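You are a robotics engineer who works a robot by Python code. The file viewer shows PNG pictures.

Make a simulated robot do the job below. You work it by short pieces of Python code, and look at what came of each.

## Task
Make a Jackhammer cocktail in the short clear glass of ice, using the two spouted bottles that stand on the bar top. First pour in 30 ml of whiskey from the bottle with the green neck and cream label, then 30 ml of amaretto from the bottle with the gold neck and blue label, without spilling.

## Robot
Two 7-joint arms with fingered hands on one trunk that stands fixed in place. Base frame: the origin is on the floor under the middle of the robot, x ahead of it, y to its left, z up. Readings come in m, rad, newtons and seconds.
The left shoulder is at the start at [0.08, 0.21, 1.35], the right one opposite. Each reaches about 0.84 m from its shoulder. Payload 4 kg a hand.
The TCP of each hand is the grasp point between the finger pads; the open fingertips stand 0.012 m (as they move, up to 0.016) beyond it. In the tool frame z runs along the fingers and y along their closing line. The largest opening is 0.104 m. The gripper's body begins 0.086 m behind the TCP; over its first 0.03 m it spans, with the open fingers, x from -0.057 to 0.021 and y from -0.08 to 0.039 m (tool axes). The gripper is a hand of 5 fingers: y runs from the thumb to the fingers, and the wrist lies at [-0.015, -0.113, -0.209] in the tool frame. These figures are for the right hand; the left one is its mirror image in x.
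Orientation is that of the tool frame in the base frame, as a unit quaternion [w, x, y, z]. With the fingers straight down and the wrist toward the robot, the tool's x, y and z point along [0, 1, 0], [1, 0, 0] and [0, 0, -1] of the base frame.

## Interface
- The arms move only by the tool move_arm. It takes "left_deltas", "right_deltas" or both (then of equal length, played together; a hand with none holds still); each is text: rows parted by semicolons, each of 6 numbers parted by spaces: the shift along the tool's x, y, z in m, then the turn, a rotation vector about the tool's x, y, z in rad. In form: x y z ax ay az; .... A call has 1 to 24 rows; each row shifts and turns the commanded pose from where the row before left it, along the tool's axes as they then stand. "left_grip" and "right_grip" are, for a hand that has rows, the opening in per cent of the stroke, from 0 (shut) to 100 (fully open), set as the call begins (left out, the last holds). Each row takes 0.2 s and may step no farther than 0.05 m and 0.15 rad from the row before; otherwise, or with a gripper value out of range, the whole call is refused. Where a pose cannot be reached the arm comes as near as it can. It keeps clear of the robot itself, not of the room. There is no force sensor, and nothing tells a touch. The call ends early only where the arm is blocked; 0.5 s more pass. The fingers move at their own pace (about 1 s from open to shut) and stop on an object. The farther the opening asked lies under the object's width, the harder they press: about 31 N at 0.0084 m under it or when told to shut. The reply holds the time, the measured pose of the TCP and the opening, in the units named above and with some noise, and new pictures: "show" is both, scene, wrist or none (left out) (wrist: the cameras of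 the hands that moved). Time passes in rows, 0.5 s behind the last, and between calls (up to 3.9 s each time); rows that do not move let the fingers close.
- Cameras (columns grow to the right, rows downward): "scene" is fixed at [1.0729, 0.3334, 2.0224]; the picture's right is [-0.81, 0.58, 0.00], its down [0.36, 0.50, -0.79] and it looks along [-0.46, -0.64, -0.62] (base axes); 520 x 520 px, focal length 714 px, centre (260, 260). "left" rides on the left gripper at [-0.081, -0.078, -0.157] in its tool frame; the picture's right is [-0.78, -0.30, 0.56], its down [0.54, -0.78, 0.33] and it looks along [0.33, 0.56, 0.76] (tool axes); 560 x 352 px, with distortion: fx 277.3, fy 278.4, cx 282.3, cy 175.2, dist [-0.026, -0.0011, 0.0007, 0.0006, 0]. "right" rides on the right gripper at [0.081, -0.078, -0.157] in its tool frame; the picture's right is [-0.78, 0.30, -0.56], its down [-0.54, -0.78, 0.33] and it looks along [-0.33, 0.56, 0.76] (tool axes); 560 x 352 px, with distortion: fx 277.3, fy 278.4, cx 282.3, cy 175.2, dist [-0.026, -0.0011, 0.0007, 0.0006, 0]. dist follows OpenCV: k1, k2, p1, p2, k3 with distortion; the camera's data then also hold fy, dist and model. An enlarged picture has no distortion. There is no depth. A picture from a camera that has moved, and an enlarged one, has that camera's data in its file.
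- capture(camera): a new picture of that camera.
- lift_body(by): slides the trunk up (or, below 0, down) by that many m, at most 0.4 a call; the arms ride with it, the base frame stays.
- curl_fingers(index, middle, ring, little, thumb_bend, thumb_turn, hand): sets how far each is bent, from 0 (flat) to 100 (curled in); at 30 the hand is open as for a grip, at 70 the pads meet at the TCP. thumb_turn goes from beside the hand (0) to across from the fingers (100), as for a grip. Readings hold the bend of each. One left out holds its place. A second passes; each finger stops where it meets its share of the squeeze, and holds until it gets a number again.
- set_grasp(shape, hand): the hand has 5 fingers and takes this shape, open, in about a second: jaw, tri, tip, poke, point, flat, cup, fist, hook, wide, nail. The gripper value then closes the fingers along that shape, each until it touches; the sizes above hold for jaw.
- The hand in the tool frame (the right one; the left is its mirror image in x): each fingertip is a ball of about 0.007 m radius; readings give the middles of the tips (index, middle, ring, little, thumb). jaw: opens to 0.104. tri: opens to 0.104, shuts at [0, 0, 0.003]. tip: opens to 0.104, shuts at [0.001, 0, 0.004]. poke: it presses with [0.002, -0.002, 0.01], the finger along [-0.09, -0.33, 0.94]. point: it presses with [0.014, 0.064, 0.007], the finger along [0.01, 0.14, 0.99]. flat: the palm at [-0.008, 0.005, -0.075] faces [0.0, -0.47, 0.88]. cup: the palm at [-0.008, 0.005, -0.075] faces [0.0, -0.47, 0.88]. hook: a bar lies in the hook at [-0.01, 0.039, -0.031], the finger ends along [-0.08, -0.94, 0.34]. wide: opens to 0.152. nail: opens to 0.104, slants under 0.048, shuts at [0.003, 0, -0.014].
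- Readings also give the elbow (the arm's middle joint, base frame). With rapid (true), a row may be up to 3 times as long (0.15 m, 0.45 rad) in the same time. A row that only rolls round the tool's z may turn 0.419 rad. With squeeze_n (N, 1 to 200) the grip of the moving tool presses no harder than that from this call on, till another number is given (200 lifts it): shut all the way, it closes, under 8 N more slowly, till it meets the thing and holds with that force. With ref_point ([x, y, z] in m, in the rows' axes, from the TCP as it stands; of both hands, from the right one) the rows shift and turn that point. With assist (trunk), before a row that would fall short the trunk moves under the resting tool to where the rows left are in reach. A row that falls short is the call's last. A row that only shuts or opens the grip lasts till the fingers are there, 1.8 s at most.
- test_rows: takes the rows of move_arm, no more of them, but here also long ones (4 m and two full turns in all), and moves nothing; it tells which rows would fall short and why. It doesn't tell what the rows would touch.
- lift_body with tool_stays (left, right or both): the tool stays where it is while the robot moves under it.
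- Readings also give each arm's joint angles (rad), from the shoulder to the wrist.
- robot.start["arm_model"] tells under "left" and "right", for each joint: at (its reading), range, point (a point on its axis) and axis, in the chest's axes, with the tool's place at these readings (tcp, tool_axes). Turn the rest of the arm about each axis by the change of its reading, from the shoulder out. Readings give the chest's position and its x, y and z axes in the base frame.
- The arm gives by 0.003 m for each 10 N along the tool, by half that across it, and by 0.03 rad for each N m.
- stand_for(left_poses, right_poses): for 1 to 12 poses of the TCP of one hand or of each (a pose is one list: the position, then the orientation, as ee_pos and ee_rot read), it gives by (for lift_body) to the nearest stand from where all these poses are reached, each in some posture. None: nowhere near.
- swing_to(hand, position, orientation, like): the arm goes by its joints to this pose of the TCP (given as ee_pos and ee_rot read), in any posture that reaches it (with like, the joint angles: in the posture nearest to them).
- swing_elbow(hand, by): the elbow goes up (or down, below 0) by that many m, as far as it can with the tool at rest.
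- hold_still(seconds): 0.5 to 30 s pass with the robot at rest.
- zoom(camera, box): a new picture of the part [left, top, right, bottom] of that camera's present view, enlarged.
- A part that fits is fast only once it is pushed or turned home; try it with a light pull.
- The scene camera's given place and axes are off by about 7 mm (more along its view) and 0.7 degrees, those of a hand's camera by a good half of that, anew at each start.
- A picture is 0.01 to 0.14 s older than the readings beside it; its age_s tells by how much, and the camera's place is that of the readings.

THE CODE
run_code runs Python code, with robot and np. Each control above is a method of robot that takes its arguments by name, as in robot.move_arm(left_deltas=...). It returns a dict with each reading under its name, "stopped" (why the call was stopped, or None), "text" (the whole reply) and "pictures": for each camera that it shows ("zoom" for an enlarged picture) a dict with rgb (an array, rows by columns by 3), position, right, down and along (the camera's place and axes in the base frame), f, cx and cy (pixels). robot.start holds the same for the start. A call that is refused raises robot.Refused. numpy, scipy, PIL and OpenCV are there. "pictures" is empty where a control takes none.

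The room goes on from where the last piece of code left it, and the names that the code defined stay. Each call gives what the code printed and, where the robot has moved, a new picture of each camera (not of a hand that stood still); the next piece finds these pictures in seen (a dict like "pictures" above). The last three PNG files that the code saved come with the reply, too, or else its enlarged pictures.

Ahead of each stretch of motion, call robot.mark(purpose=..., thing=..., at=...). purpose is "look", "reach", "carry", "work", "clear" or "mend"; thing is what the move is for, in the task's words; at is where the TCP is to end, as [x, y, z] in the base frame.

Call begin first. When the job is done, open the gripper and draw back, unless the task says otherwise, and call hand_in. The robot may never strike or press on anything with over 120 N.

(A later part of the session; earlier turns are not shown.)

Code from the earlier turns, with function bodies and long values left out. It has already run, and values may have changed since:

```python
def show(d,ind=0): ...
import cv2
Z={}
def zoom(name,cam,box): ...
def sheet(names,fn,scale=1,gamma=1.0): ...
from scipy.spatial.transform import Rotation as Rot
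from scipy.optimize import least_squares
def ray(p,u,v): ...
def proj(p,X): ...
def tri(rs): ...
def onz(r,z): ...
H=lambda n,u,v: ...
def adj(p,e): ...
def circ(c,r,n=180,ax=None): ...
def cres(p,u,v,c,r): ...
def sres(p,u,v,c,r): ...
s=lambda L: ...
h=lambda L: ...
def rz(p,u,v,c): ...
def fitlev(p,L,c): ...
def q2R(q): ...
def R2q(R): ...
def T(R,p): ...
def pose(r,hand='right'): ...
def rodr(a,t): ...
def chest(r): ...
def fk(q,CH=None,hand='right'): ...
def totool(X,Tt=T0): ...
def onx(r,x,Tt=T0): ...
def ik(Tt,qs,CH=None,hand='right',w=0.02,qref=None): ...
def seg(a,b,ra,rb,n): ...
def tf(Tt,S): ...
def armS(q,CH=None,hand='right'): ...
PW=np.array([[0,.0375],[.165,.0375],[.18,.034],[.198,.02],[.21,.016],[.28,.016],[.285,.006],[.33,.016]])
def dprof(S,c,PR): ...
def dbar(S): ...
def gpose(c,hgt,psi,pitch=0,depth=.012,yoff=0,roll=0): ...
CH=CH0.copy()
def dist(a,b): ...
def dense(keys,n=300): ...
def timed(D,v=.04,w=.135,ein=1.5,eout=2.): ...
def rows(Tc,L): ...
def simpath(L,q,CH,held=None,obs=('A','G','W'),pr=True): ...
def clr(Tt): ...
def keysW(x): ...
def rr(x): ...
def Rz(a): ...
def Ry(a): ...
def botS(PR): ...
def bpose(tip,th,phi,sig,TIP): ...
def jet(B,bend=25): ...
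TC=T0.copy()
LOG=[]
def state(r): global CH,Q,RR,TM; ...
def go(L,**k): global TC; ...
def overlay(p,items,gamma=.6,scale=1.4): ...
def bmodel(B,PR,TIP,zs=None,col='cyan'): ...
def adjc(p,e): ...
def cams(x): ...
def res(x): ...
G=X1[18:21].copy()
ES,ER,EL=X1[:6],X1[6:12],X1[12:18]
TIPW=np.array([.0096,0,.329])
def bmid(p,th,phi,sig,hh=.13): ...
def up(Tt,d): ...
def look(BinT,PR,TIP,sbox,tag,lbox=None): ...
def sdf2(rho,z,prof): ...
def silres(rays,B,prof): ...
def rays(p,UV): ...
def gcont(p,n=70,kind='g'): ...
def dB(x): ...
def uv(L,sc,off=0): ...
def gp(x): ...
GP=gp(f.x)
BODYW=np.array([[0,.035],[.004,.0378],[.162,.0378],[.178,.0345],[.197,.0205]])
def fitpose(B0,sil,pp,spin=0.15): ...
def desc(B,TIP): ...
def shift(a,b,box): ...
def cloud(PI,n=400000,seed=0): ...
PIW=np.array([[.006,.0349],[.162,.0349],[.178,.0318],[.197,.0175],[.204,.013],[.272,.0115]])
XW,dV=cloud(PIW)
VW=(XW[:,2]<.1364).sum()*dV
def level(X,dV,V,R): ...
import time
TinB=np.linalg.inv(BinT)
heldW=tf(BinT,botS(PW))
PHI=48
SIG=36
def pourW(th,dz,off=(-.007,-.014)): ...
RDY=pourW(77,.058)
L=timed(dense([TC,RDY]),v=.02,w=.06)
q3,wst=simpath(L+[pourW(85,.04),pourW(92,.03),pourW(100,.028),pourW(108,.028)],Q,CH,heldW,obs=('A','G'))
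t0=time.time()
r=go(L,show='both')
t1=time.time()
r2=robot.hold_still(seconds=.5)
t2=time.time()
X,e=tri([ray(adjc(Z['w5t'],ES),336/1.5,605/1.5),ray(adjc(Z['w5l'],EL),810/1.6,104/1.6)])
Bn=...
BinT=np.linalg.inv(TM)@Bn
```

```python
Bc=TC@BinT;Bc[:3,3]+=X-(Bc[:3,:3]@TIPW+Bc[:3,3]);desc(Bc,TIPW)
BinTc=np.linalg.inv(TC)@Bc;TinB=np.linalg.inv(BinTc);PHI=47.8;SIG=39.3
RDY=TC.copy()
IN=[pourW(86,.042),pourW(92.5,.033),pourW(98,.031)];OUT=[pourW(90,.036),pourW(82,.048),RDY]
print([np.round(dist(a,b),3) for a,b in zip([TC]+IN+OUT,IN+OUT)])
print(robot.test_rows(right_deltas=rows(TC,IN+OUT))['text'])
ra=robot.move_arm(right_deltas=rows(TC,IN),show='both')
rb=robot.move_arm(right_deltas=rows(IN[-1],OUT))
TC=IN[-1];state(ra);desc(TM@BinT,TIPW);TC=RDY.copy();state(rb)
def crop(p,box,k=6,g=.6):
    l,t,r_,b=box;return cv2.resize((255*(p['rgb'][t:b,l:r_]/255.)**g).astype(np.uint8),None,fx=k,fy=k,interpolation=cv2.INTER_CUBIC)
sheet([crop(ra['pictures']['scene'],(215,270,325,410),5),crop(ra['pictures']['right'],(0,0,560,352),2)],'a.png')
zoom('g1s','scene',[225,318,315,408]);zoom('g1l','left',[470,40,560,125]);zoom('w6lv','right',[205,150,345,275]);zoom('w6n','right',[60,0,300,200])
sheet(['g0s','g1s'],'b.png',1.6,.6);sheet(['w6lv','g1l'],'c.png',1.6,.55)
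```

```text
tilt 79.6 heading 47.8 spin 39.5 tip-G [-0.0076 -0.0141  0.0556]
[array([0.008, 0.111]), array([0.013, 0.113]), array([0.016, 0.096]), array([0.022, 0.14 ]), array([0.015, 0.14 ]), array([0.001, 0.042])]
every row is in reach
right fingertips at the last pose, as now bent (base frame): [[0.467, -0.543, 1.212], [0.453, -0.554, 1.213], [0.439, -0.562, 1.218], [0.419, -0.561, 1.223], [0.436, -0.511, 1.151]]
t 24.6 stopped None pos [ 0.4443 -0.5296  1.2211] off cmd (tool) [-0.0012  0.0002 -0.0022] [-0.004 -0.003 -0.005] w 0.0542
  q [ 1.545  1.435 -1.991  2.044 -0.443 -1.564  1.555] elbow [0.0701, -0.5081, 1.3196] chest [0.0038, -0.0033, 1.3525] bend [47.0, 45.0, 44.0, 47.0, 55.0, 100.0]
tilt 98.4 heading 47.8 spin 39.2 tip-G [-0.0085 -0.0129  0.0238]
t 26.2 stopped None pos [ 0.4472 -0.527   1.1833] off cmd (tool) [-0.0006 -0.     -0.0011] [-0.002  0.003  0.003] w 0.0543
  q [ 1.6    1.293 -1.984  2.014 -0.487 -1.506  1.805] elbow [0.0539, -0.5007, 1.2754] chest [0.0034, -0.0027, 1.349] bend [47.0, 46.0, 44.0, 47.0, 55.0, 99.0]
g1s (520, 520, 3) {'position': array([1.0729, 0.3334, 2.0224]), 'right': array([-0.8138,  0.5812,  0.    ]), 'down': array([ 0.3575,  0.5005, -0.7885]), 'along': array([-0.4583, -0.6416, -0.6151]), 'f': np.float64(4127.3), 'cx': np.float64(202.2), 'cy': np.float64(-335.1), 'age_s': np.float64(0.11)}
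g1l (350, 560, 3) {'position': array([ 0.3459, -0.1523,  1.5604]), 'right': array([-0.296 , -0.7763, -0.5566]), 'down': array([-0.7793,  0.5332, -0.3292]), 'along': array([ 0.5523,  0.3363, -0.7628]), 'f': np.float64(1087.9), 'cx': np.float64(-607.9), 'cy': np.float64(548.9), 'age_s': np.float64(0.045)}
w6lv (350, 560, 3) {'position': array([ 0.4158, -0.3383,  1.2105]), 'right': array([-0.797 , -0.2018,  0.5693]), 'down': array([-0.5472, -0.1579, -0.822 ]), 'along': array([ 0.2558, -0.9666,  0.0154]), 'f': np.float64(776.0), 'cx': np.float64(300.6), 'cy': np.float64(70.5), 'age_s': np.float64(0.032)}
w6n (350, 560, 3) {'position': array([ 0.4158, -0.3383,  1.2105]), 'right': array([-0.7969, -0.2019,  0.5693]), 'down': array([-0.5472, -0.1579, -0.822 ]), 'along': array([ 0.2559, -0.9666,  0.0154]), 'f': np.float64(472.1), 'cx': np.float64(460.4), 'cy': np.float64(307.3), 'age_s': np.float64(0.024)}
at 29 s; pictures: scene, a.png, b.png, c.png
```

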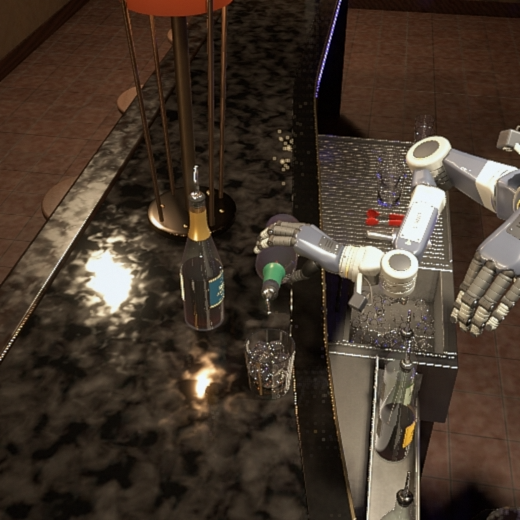

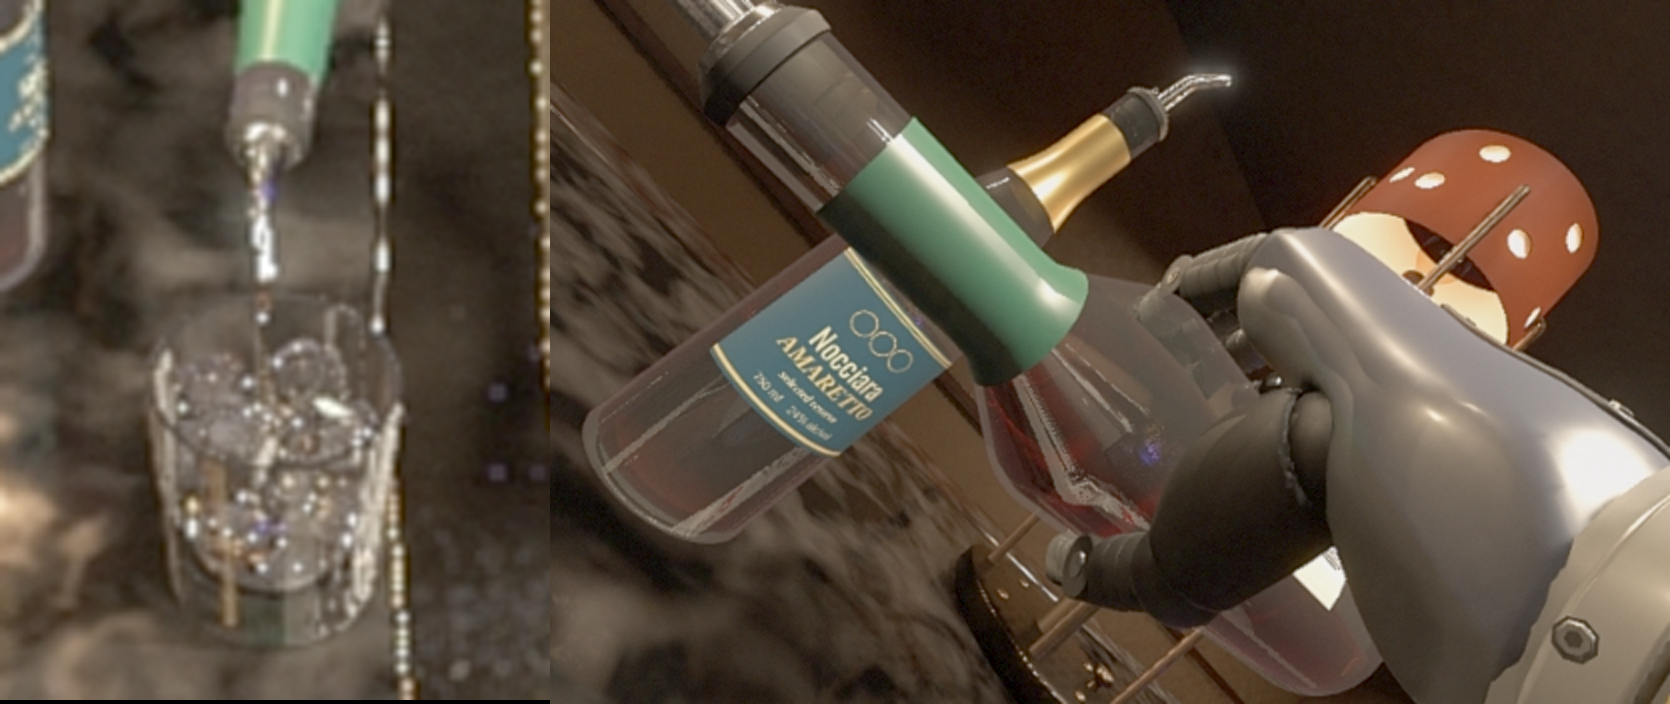

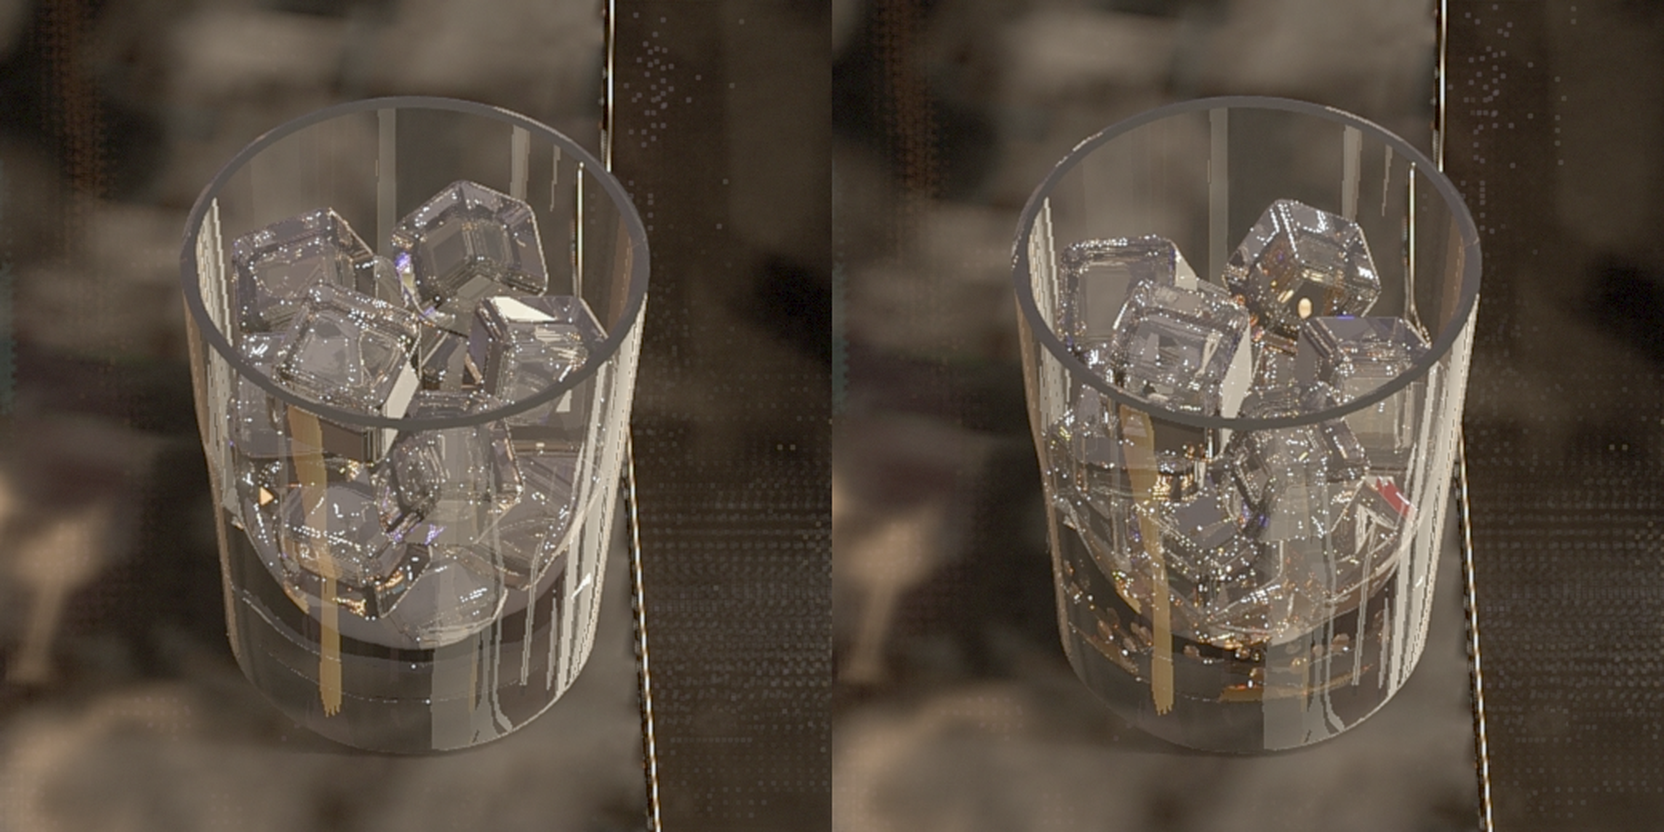

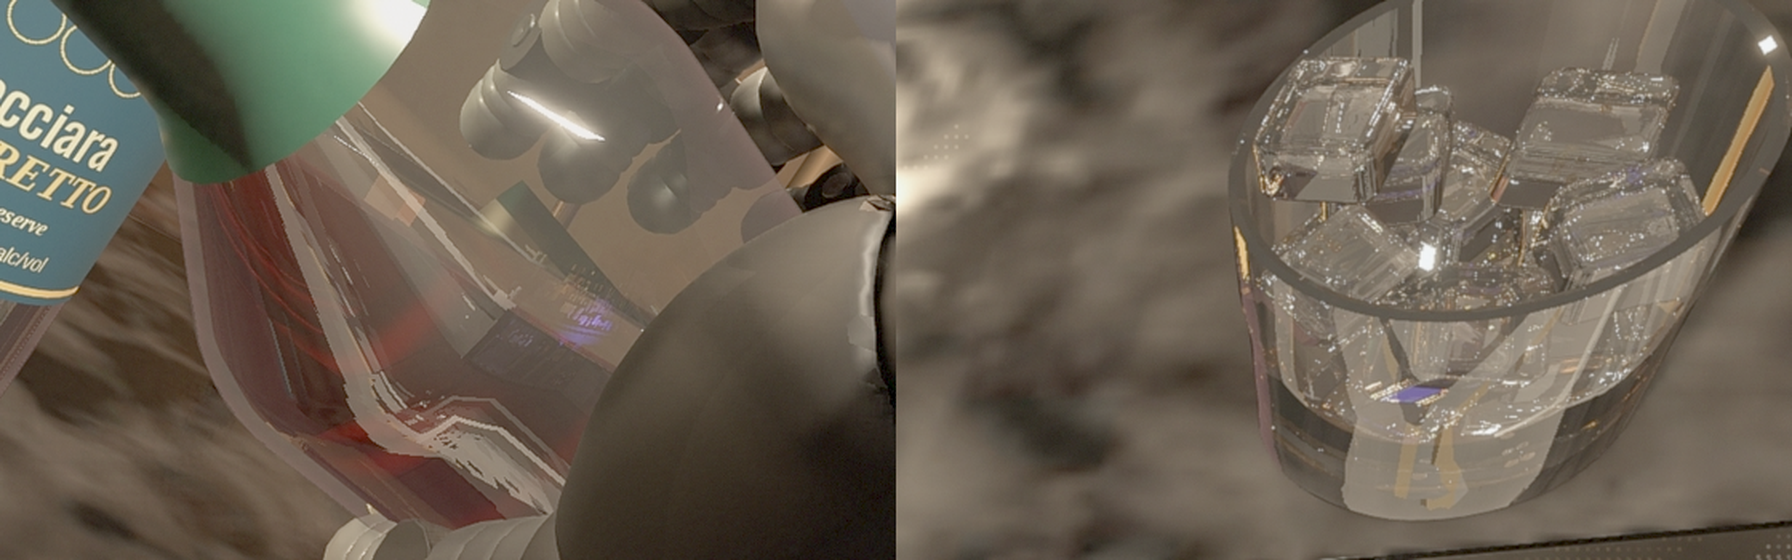

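```python
zoom('g1sb','scene',[226,335,313,422]);zoom('g1lb','left',[478,72,560,124])
def big(n,box,k,g=.6): return crop(Z[n],box,k,g)
sheet([big('g0s',(120,300,400,490),3),big('g1s',(120,300,400,490),3)],'a.png')
sheet([big('g0l',(200,180,520,340),2.7),big('g1l',(200,180,520,340),2.7)],'b.png')
sheet([crop(ra['pictures']['scene'],(245,310,295,370),14,.7),crop(LOG[-1]['pictures']['scene'],(245,310,295,370),14,.7)],'c.png')
print(ra['pictures']['scene']['age_s'])
```

```text
g1sb (520, 520, 3) {'position': array([1.0729, 0.3334, 2.0224]), 'right': array([-0.8138,  0.5812,  0.    ]), 'down': array([ 0.3575,  0.5005, -0.7885]), 'along': array([-0.4583, -0.6416, -0.6151]), 'f': np.float64(4269.6), 'cx': np.float64(203.2), 'cy': np.float64(-448.3), 'age_s': np.float64(0.065)}
g1lb (350, 560, 3) {'position': array([ 0.3458, -0.1523,  1.5604]), 'right': array([-0.296 , -0.7763, -0.5566]), 'down': array([-0.7793,  0.5332, -0.3292]), 'along': array([ 0.5522,  0.3363, -0.7628]), 'f': np.float64(1755.6), 'cx': np.float64(-1256.1), 'cy': np.float64(676.0), 'age_s': np.float64(0.033)}
0.094
at 34 s; pictures: a.png, b.png, c.png
```

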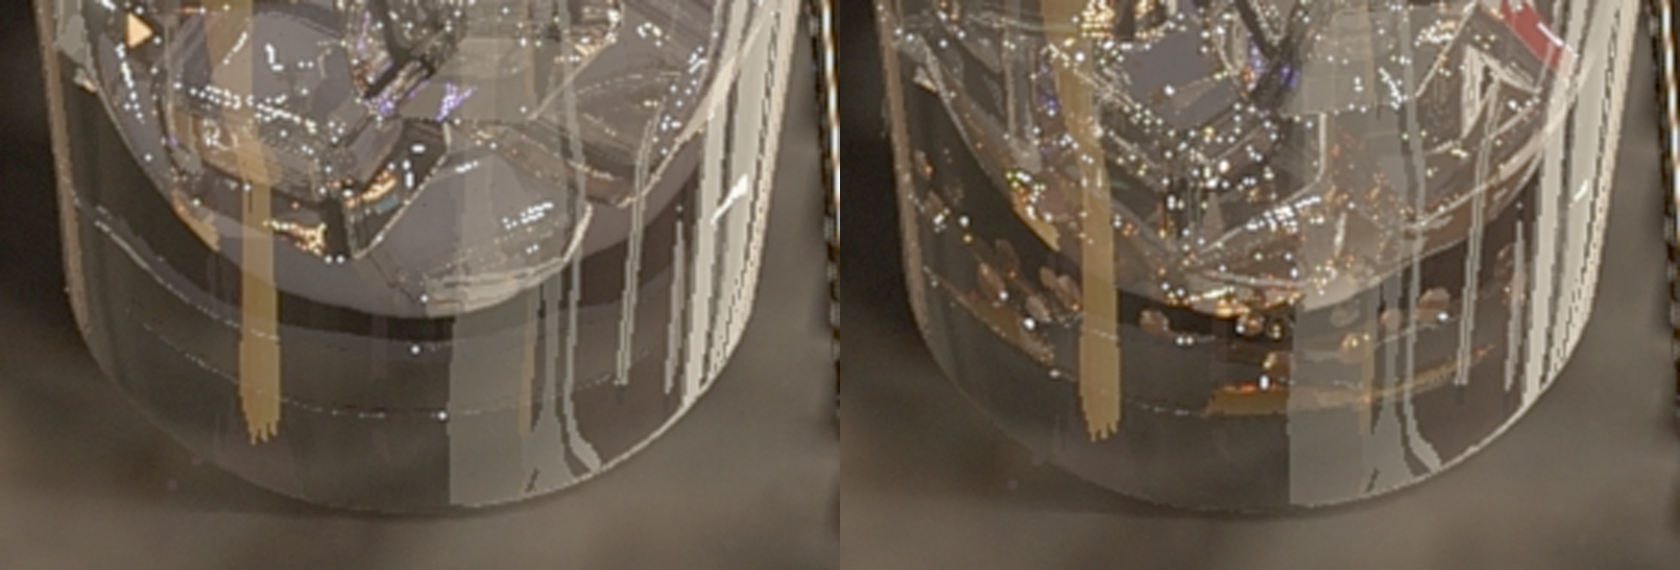

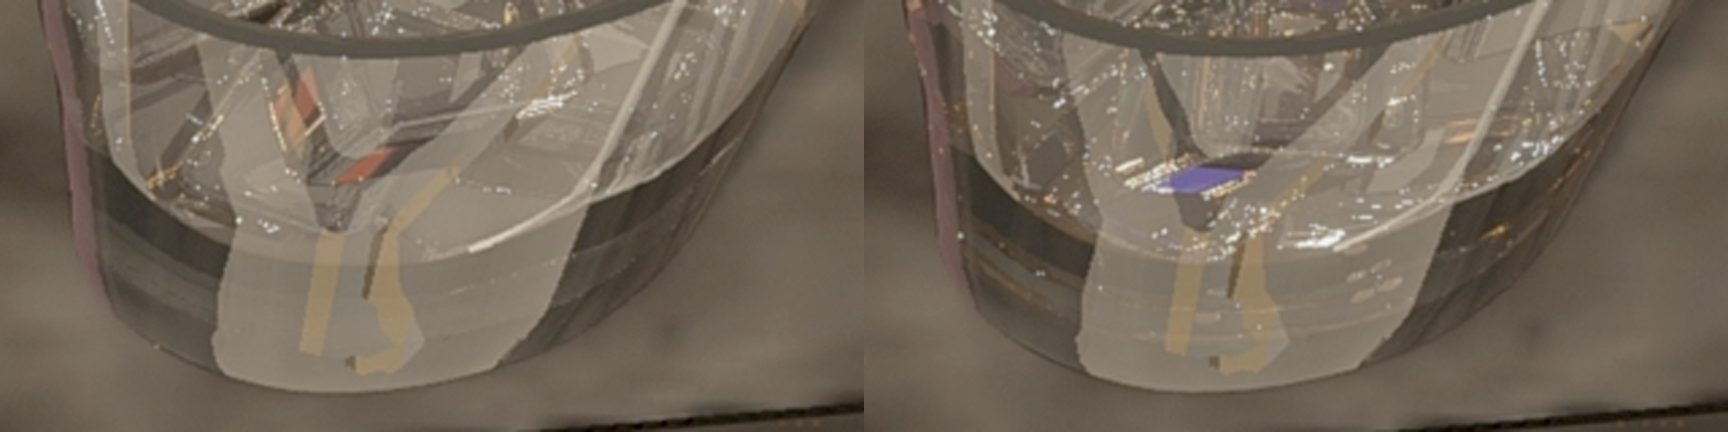

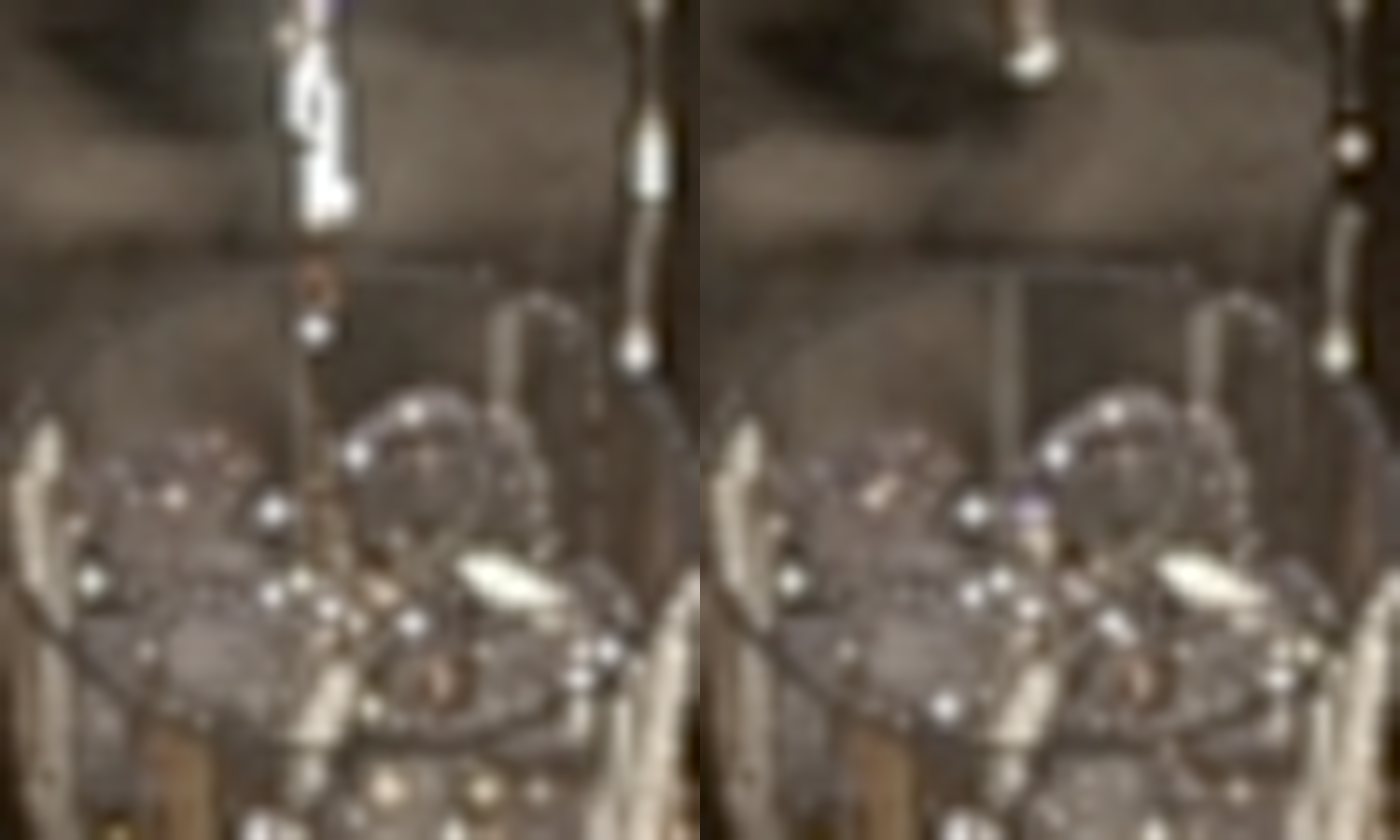

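```python
zoom('w6lv2','right',[205,150,345,275])
def enh(a,box,k=3,lo=None):
    l,t,r_,b=box;x=a[t:b,l:r_].astype(np.float32);x=cv2.resize(x,None,fx=k,fy=k,interpolation=cv2.INTER_CUBIC)
    lo_,hi_=(np.percentile(x,1),np.percentile(x,97)) if lo is None else lo
    return (255*np.clip((x-lo_)/(hi_-lo_),0,1)**.8).astype(np.uint8)
bx=(160,50,420,290)
sheet([enh(Z['w5lv']['rgb'],bx,3.3,(15,110)),enh(Z['w6lv2']['rgb'],bx,3.3,(15,110))],'a.png')
for nm,b in (('amaretto label',(5,20,60,150)),('green edge',(90,70,200,130)),('label corner',(305,105,345,140)),('finger',(285,50,320,100))):
    print(nm,shift(Z['w5lv']['rgb'],Z['w6lv2']['rgb'],b))
```

```text
w6lv2 (350, 560, 3) {'position': array([ 0.4158, -0.3383,  1.2105]), 'right': array([-0.7969, -0.2019,  0.5693]), 'down': array([-0.5472, -0.1579, -0.822 ]), 'along': array([ 0.2559, -0.9666,  0.0154]), 'f': np.float64(776.0), 'cx': np.float64(300.6), 'cy': np.float64(70.5), 'age_s': np.float64(0.036)}
amaretto label (1, -3, 0.991)
green edge (1, -3, 0.962)
label corner (0, 0, 0.98)
finger (1, 1, 0.97)
at 38 s; pictures: a.png
```

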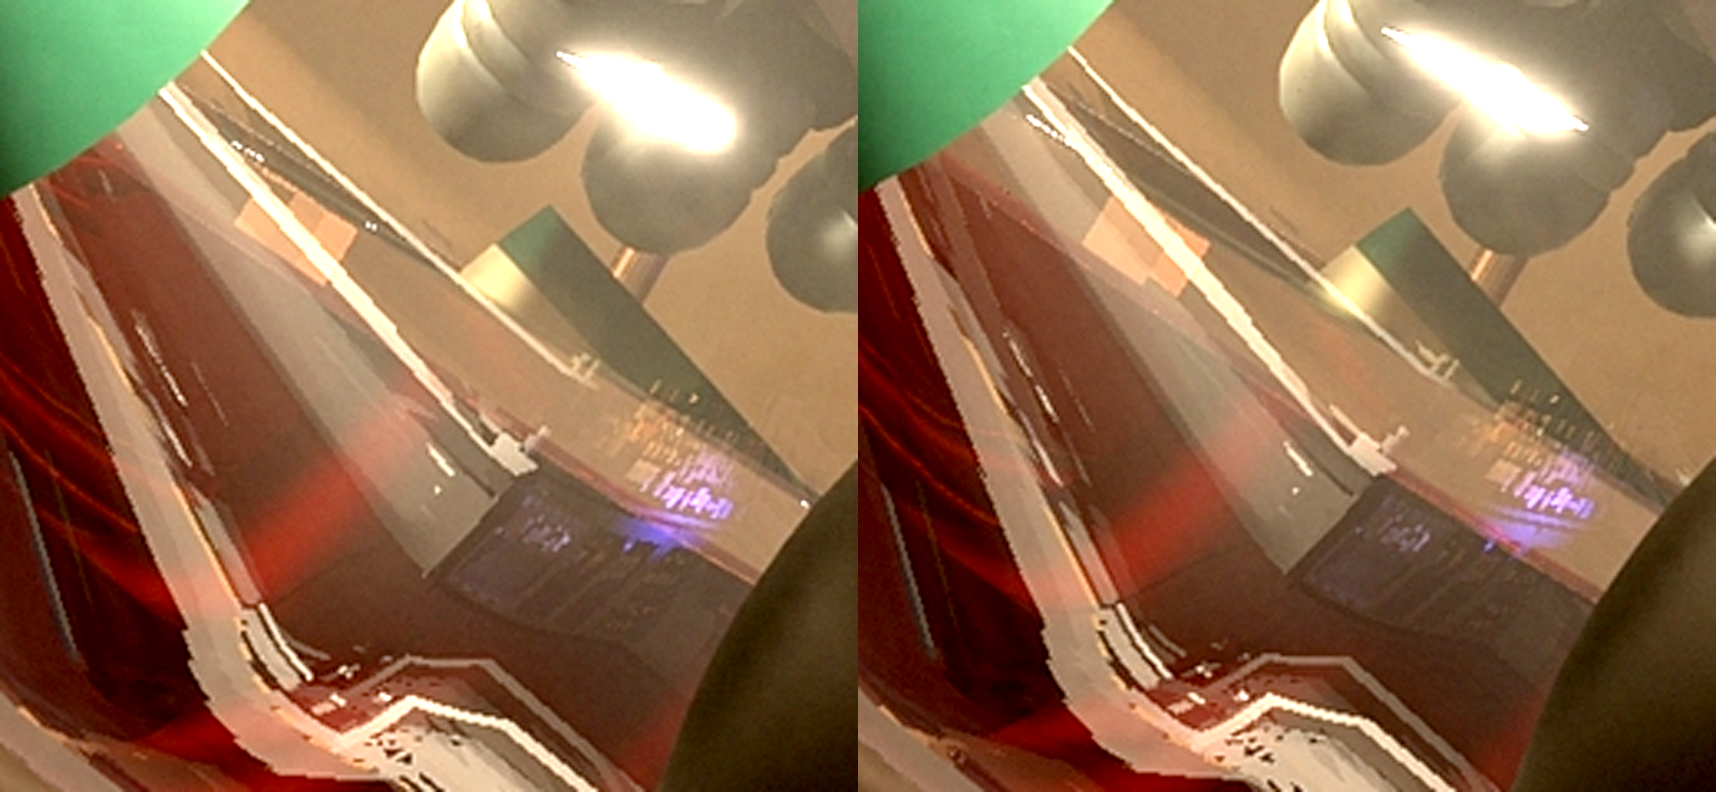

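```python
def subshift(a,b,box):
    l,t,r_,b_=box;A_=cv2.cvtColor(a,cv2.COLOR_RGB2GRAY).astype(np.float32);B_=cv2.cvtColor(b,cv2.COLOR_RGB2GRAY).astype(np.float32)
    m=cv2.matchTemplate(B_,A_[t:b_,l:r_],cv2.TM_CCOEFF_NORMED);w=25;y0,x0=max(t-w,0),max(l-w,0);mm=m[y0:t+w,x0:l+w];j,i=np.unravel_index(mm.argmax(),mm.shape);j+=y0;i+=x0
    p=lambda a,b,c:.5*(a-c)/(a-2*b+c)
    return np.array([i-l+p(m[j,i-1],m[j,i],m[j,i+1]),j-t+p(m[j-1,i],m[j,i],m[j+1,i])]),round(float(m[j,i]),3)
for nm,b in (('collar',(100,8,235,110)),('green top R',(275,90,310,125)),('green top L',(192,168,227,200)),('green bot R',(405,225,450,280)),('green bot L',(335,305,385,342)),('amaretto neck',(385,40,455,110)),('amaretto label',(190,285,300,340))):
    print(nm,subshift(Z['w5n']['rgb'],Z['w6n']['rgb'],b))
for nm,b in (('amaretto label',(5,20,60,150)),('green edge',(90,70,200,130)),('label corner',(305,105,345,135))):
    print(nm,subshift(Z['w5lv']['rgb'],Z['w6lv2']['rgb'],b))
def straight(a,p0,p1,hw=30,k=4):
    p0,p1=np.array(p0,float),np.array(p1,float);Ln=np.linalg.norm(p1-p0);d=(p1-p0)/Ln;n=np.array([-d[1],d[0]])
    s_,t_=np.meshgrid(np.arange(0,Ln,1/k),np.arange(-hw,hw,1/k/2));mp=p0+s_[...,None]*d+t_[...,None]*n
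    x=cv2.remap(a.astype(np.float32),mp[...,0].astype(np.float32),mp[...,1].astype(np.float32),cv2.INTER_CUBIC);return (255*np.clip((x-15)/95,0,1)**.8).astype(np.uint8)
sheet([straight(Z[n]['rgb'],(200,90),(400,218),45) for n in('w5lv','w6lv2')],'a.png',.95)
for th in(78,79,80):
    R=Ry(th);l1,_=level(XW,dV,VW,R);l2,_=level(XW,dV,VW-20,R);hh=XW@R[2];print(th,'ml per mm',20/(l1-l2)/1000,'surface centroid z',XW[(hh>l2)&(hh<l1)][:,2].mean(),'level over axis at z=.16',l1-R[2,2]*.16)
```

```text
collar (array([ 6.7963, -7.1905]), 0.953)
green top R (array([ 5.6886, -4.3211]), 0.984)
green top L (array([ 4.581 , -6.0657]), 0.956)
green bot R (array([ 2.6581, -1.351 ]), 0.99)
green bot L (array([ 1.0586, -2.375 ]), 0.971)
amaretto neck (array([-0.1022, -1.2916]), 0.998)
amaretto label (array([ 0.6803, -2.0571]), 0.971)
amaretto label (array([ 0.8965, -3.0884]), 0.991)
green edge (array([ 1.3627, -3.1688]), 0.962)
label corner (array([0.3733, 0.5195]), 0.982)
78 ml per mm 11.787409933526394 surface centroid z 0.10916035755665043 level over axis at z=.16 -0.00010273685645789676
79 ml per mm 11.963752876363138 surface centroid z 0.11090287905758801 level over axis at z=.16 0.0007736001380413901
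80 ml per mm 12.369390019534421 surface centroid z 0.1105148570583193 level over axis at z=.16 0.001631113035904519
at 38 s; pictures: a.png
```

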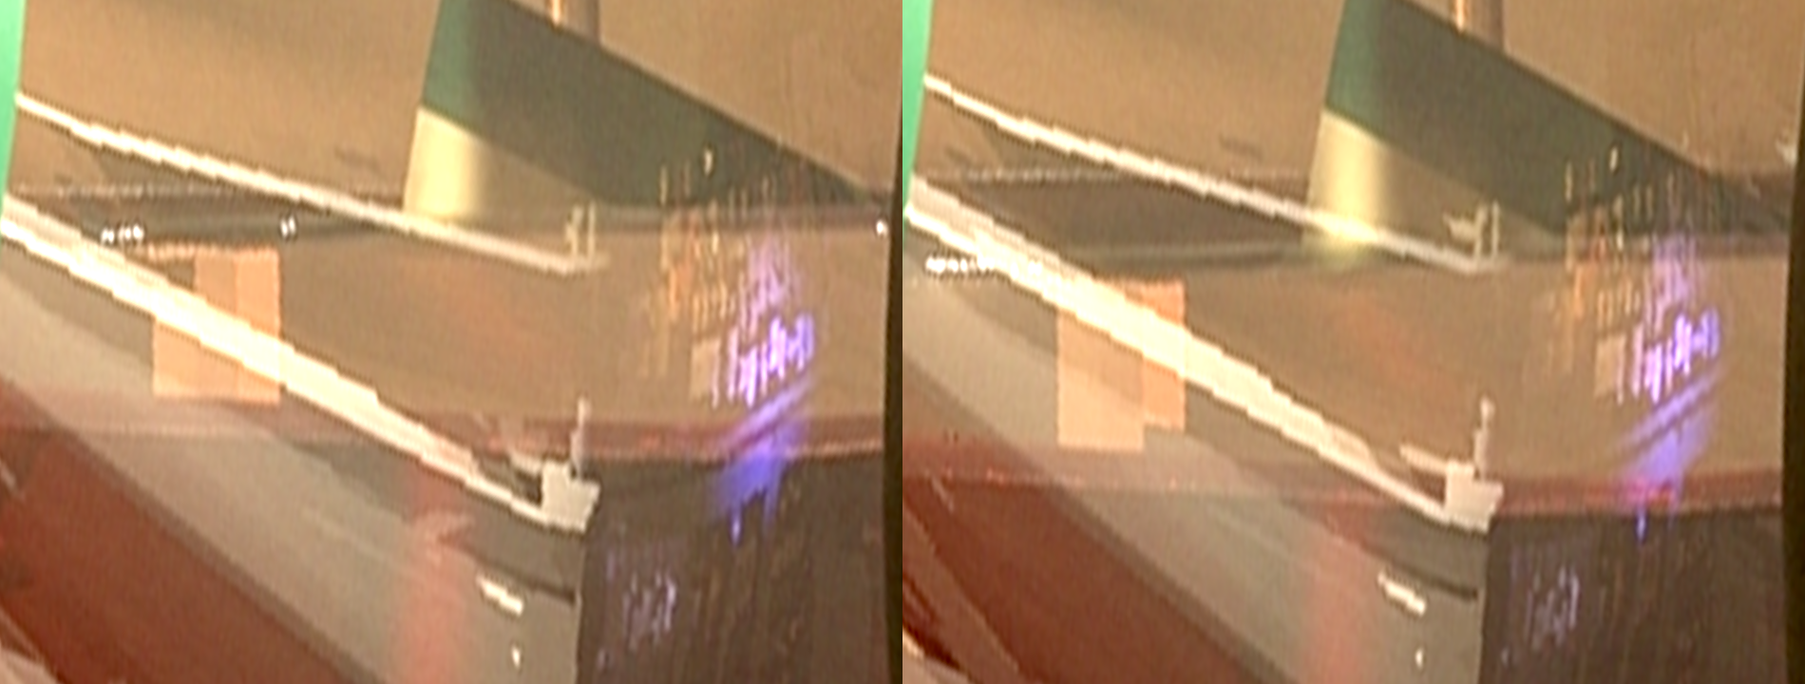

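```python
c5=adjc(Z['w5n'],ER);c5l=adjc(Z['w5lv'],ER)
B5=fitpose(Bn,[('w5n','r',uv([(1221,157),(1091,275),(1158,217),(1280,224),(1340,290),(1400,350),(1441,375),(1420,438),(1370,482),(1315,504),(1150,337),(1220,405),(1278,458)],1.5,780),GP,.0003),
 ('w5lv','r',uv([(185,270),(203,355),(240,430),(340,500),(700,70),(785,190),(640,8)],1.6),BODYW,.0007),('w5r','r',uv([(700,640),(760,680),(820,650)],2),BODYW,.001)],[]);desc(B5,TIPW)
def hit(cam,u,v,B,prof,far=False):
    o,d=ray(cam,u,v);Bi=np.linalg.inv(B);t=np.linspace(.03,.35,3200);Xb=(o+t[:,None]*d)@Bi[:3,:3].T+Bi[:3,3]
    sd=sdf2(np.hypot(Xb[:,0],Xb[:,1]),Xb[:,2],prof);i=np.where(sd<0)[0]
    k=sd.argmin() if len(i)==0 else(i[-1] if far else i[0]);return Xb[k],t[k]
NECK=np.array([[.25,.0145],[.272,.0145],[.281,.0145]])
F=[(c5,(168,50),NECK,False,(6.8,-7.19),.7),(c5,(294,105),GP,False,(5.69,-4.32),.3),(c5,(207,183),GP,False,(4.58,-6.07),.3),(c5,(440,250),GP,False,(2.66,-1.35),.3),(c5,(357,335),GP,False,(1.06,-2.38),.3),(c5l,(327,113),BODYW,True,(.37,.52),.3),(c5l,(150,115),GP,False,(1.36,-3.17),.7)]
Pb=[hit(c,*p,B5,pr,fa)[0] for c,p,pr,fa,_,_ in F];print(np.array(Pb))
def mk(x): return B5@T(np.eye(3),[0,0,.135])@T(Rot.from_rotvec(x[3:]).as_matrix(),x[:3])@T(np.eye(3),[0,0,-.135])
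def rr(x):
    B=mk(x);return np.r_[np.concatenate([(proj(c,B[:3,:3]@P+B[:3,3])[0]-proj(c,B5[:3,:3]@P+B5[:3,3])[0]-sh)/sd for (c,p,pr,fa,sh,sd),P in zip(F,Pb)]),x[:3]/.0005,x[3:]/[.05,.05,.01]]
f=least_squares(rr,np.zeros(6),x_scale=.001);print(f.x,np.round(f.fun,1));B6=mk(f.x);desc(B6,TIPW)
p0,p1=np.array([200.,90]),np.array([400.,218]);dd=(p1-p0)/np.linalg.norm(p1-p0);nn=np.array([-dd[1],dd[0]])
def st(x,y): return p0+dd*x/3.8+nn*(y/7.6-45)
for nm,B,near,far in(('before',B5,[(650,462),(860,452)],[(620,231),(860,228)]),('after',B6,[(650,513),(860,507)],[(620,260),(860,256)])):
    lv=[]
    for L,fa in((near,False),(far,True)):
        for x,y in L:
            Xb,t=hit(c5l,*st(x,y),B,PIW,fa);lv.append(B[2,:3]@Xb)
    hh=XW@B[2,:3];print(nm,np.array(lv),'volume',[(round((hh<l).sum()*dV,1)) for l in lv])
```

```text
fit [ 0.0016 -0.0002  0.0009 -0.0141 -0.0031 -0.    ] rms 1.45 max 5.4
tilt 79.0 heading 48.3 spin 39.3 tip-G [-0.0067 -0.0102  0.051 ]
[[ 0.0082  0.0119  0.2727]
 [-0.0102  0.011   0.2501]
 [ 0.0083 -0.0119  0.2501]
 [-0.0079  0.0183  0.1969]
 [ 0.0194 -0.0033  0.1973]
 [-0.0333 -0.0178  0.1335]
 [ 0.0199  0.0014  0.1968]]
[ 0.0003 -0.0001  0.0001 -0.0125 -0.0124 -0.0074] [ 1.  -0.2  0.5  0.3 -1.6  0.5  0.   1.  -0.1 -0.8  0.3 -0.1  0.7 -1.2  0.5 -0.2  0.2 -0.3 -0.2 -0.7]
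tilt 78.0 heading 48.4 spin 38.9 tip-G [-0.0073 -0.0102  0.0541]
before [0.0299 0.0299 0.0303 0.0303] volume [np.float64(480.2), np.float64(480.6), np.float64(485.5), np.float64(484.9)]
after [0.0313 0.0312 0.0318 0.0317] volume [np.float64(475.3), np.float64(474.0), np.float64(481.2), np.float64(480.3)]
at 38 s; pictures: none, as the robot has not moved
```

```python
import io,contextlib
def qz(*a):
    with contextlib.redirect_stdout(io.StringIO()): return zoom(*a)
BOX={'lv':[255,185,351,245],'mid':[205,150,345,275],'n':[60,0,300,200],'base':[310,262,440,344],'bg':[0,0,560,352],'lamp':[385,0,560,110]}
def refs(tag,BOX=BOX):
    for k,b in BOX.items(): qz(tag+k,'right',b)
refs('A');r0=robot.hold_still(seconds=.5);tA=r0['time']
ra=robot.move_arm(right_deltas=rows(TC,IN))
qz('st_s','scene',[225,290,315,380]);qz('st_l','left',[480,15,560,95])
rh=robot.hold_still(seconds=.5)
n=int(np.clip(round((2.1-(rh['time']-ra['time']))/.2),0,6))
rb=robot.move_arm(right_deltas=rows(IN[-1],[IN[-1]]*n+OUT))
print('times',tA,ra['time'],rh['time'],n,rb['time']);state(rb);P2=(tA,ra['time'],rh['time'],n,rb['time']);ra2=ra
r=robot.hold_still(seconds=3);state(r)
refs('B');qz('g2s','scene',[225,318,315,408]);qz('g2l','left',[470,40,560,125])
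sheet(['st_s','st_l'],'a.png',1.6,.6);sheet(['g2s','g2l'],'b.png',1.6,.6)
sheet([enh(Z[k+'lv']['rgb'],(0,0,560,350),1.6,(15,110)) for k in 'AB'],'c.png')
```

```text
times 45.7 47.1 48.6 3 50.6
t 50.6 stopped None pos [ 0.4475 -0.5264  1.1826] off cmd (tool) [-0.     -0.0008 -0.001 ] [-0.004  0.001  0.001] w 0.0542
  q [ 1.602  1.288 -1.986  2.011 -0.496 -1.504  1.805] elbow [0.0534, -0.5008, 1.2744] chest [0.0031, -0.0036, 1.3491] bend [47.0, 46.0, 44.0, 47.0, 55.0, 100.0]
t 53.8 stopped None pos [ 0.4476 -0.5261  1.1823] off cmd (tool) [ 0.0002 -0.0011 -0.001 ] [-0.003  0.002 -0.   ] w 0.0542
  q [ 1.6    1.288 -1.988  2.012 -0.497 -1.506  1.803] elbow [0.0534, -0.5008, 1.2744] chest [0.0033, -0.0039, 1.3491] bend [47.0, 46.0, 45.0, 47.0, 55.0, 100.0]
at 57 s; pictures: scene, a.png, b.png, c.png
```

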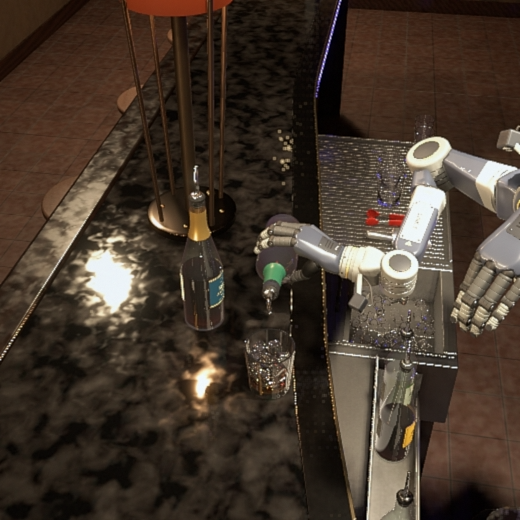

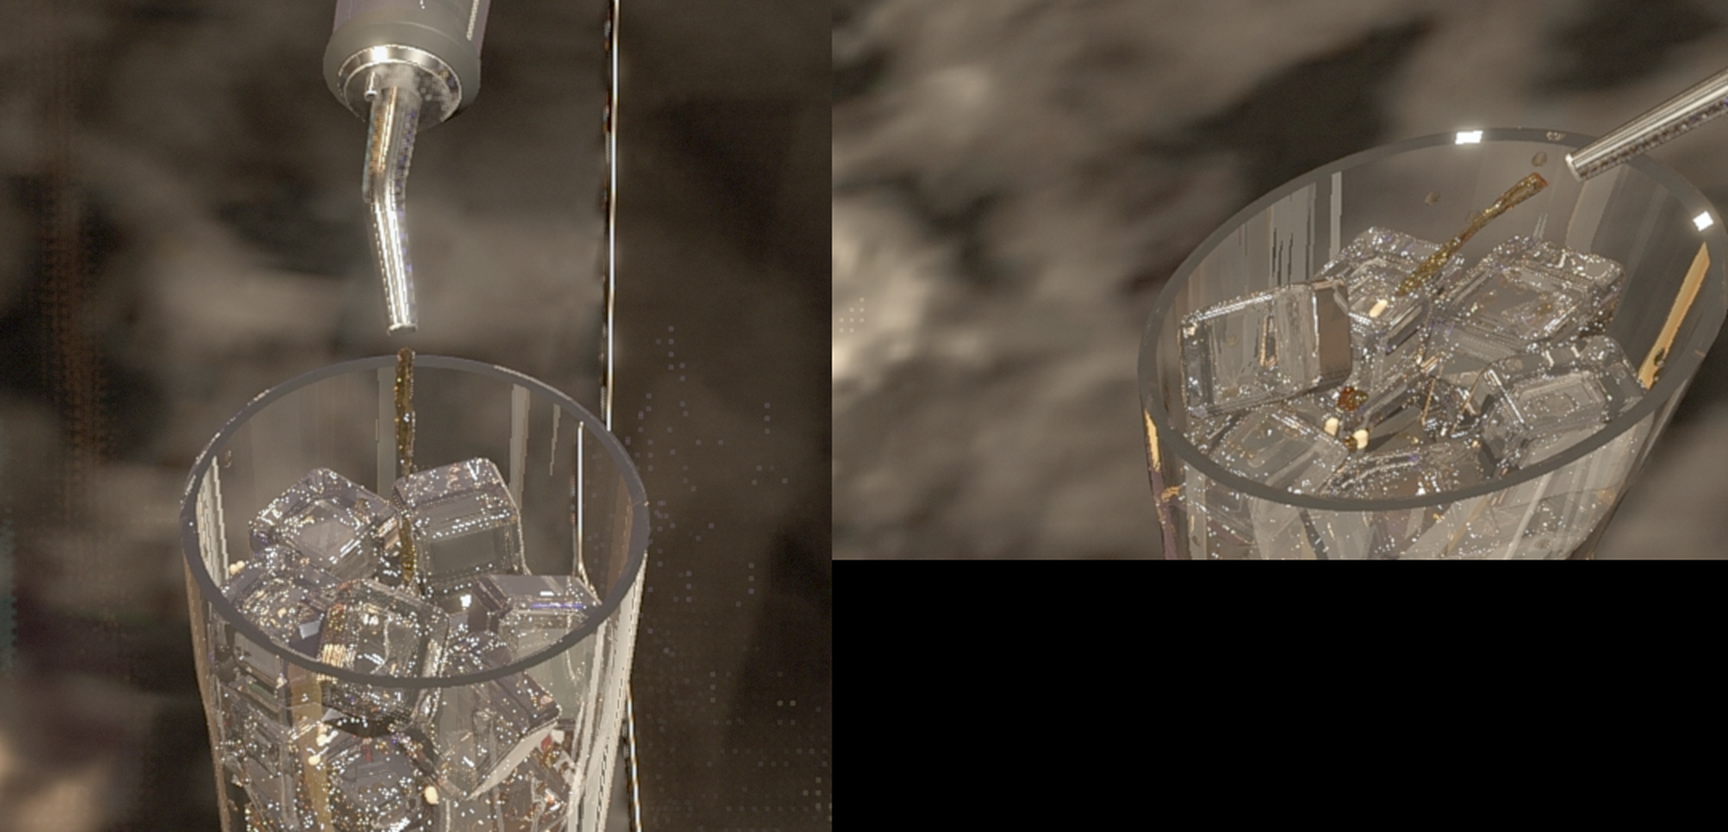

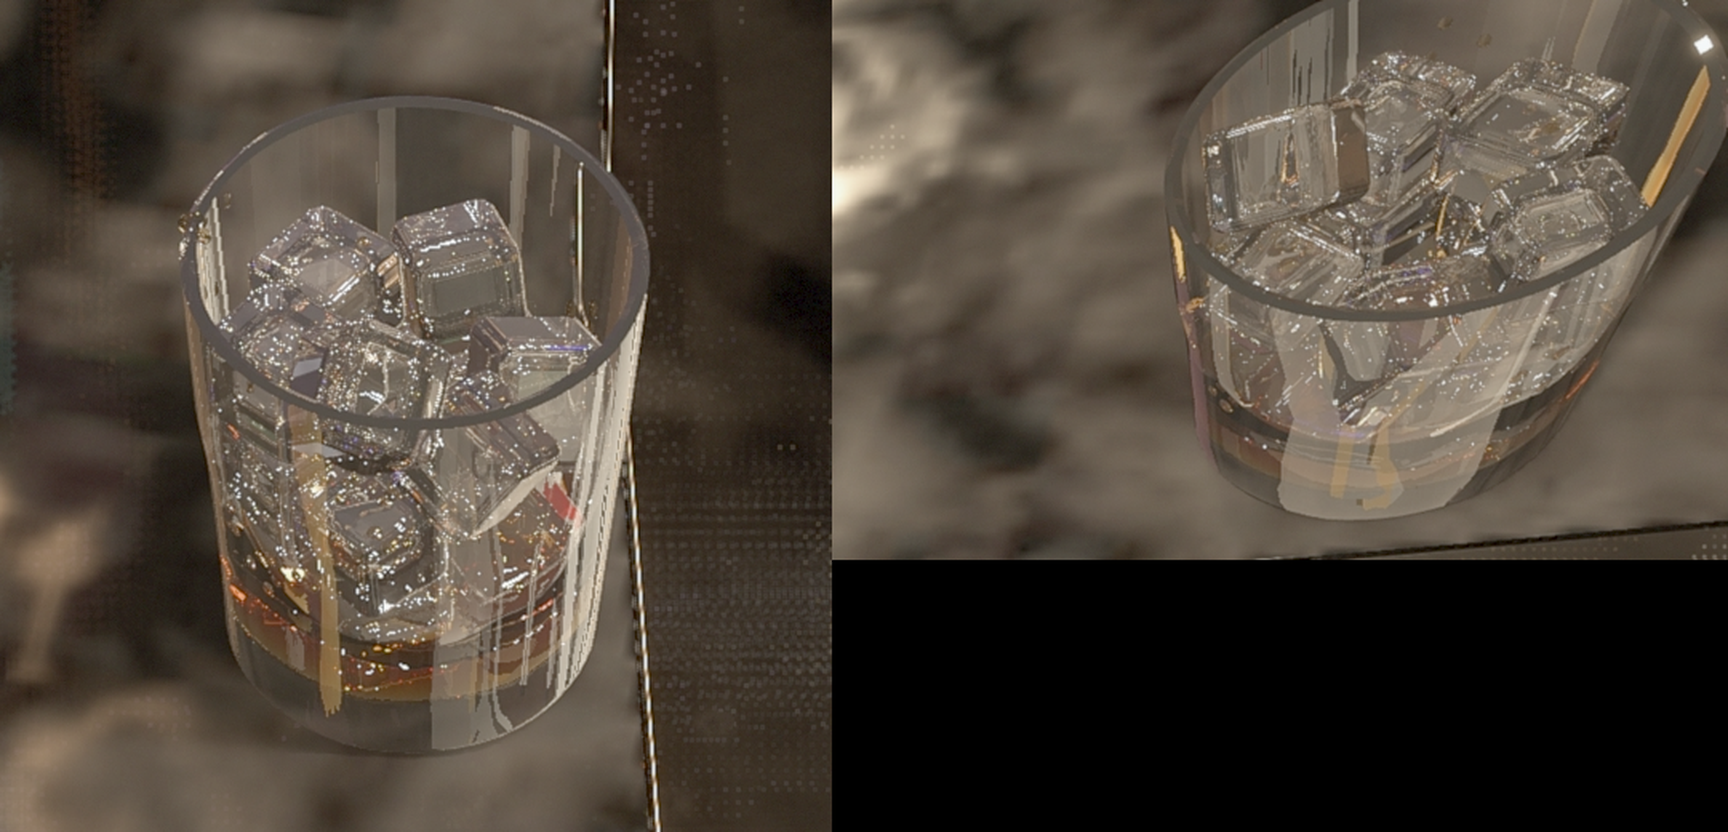

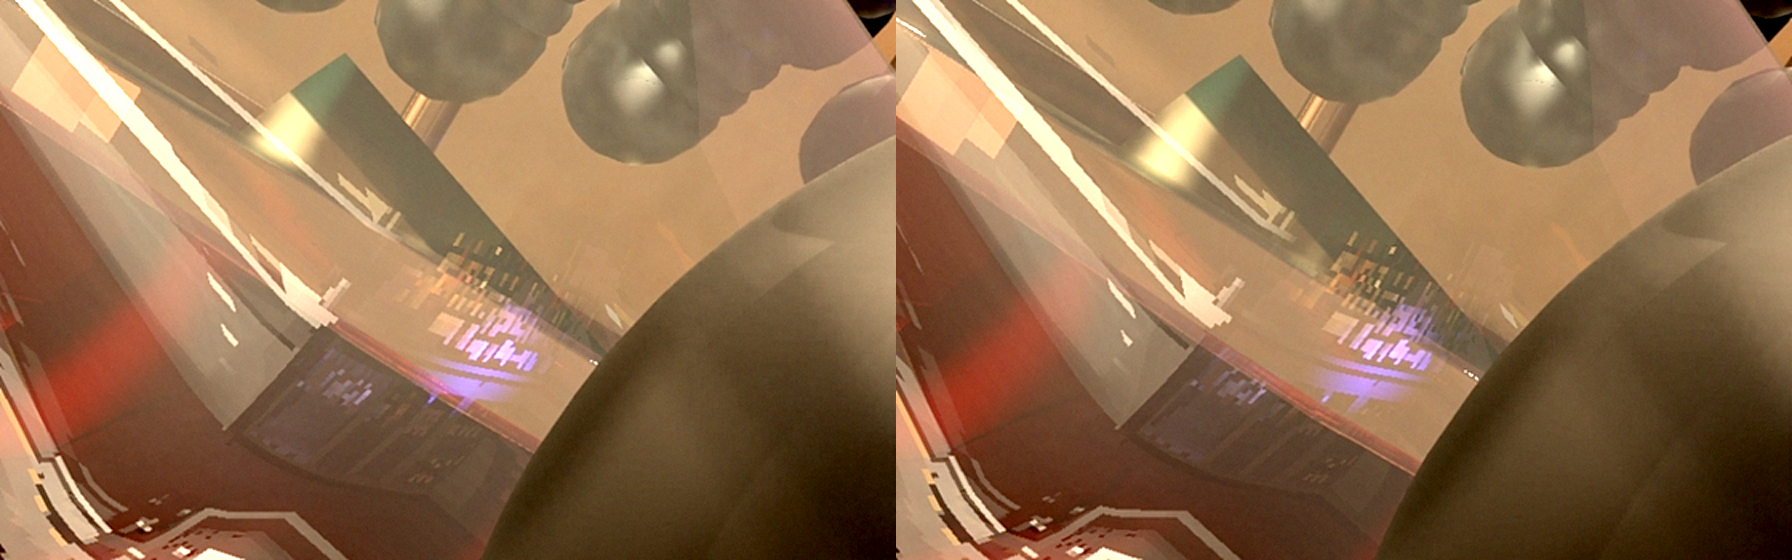

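```python
for nm,b in (('collar',(100,8,235,110)),('green top R',(275,90,310,125)),('green top L',(192,168,227,200)),('green bot R',(405,225,450,280)),('green bot L',(335,305,385,342)),('amaretto neck',(385,40,455,110)),('amaretto label',(190,285,300,340))):
    print(nm,subshift(Z['w6n']['rgb'],Z['An']['rgb'],b),subshift(Z['An']['rgb'],Z['Bn']['rgb'],b))
print('label',subshift(Z['Alv']['rgb'],Z['Blv']['rgb'],(185,20,235,65)))
print('lamp',subshift(Z['Alamp']['rgb'],Z['Blamp']['rgb'],(100,20,400,280)))
print('wall',subshift(Z['Abg']['rgb'],Z['Bbg']['rgb'],(8,70,110,140)))
sheet([straight(Z[n]['rgb'],(200,90),(400,218),45) for n in('w6lv2','Amid','Bmid')],'a.png',.7)
sheet([enh(Z[k+'base']['rgb'],(0,0,560,350),1.6,(5,140)) for k in 'AB'],'b.png')
qz('g2sb','scene',[226,335,313,422]);qz('g2lb','left',[478,72,560,124])
sheet([big('g2sb',(100,190,420,380),3,.55),big('g2lb',(60,90,460,280),3,.55)],'c.png',.85)
```

```text
collar (array([1.9931, 3.1061]), 0.986) (array([ 0.7494, -2.2992]), 0.979)
green top R (array([1.935 , 2.7475]), 0.995) (array([ 0.9825, -1.2663]), 0.995)
green top L (array([2.1673, 2.8718]), 0.969) (array([ 0.4475, -1.5338]), 0.937)
green bot R (array([2.0008, 1.8915]), 0.997) (array([ 0.4387, -0.3316]), 0.992)
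green bot L (array([1.9066, 2.0553]), 0.97) (array([-0.0286, -0.0496]), 0.988)
amaretto neck (array([-0.058 , -0.0571]), 1.0) (array([0.3237, 1.4536]), 0.997)
amaretto label (array([-0.0134,  0.0214]), 0.999) (array([0.716, 0.204]), 0.951)
label (array([-0.7259,  0.8208]), 0.99)
lamp (array([-2.9309,  3.0158]), 0.997)
wall (array([0.4374, 0.7477]), 0.958)
at 62 s; pictures: a.png, b.png, c.png
```

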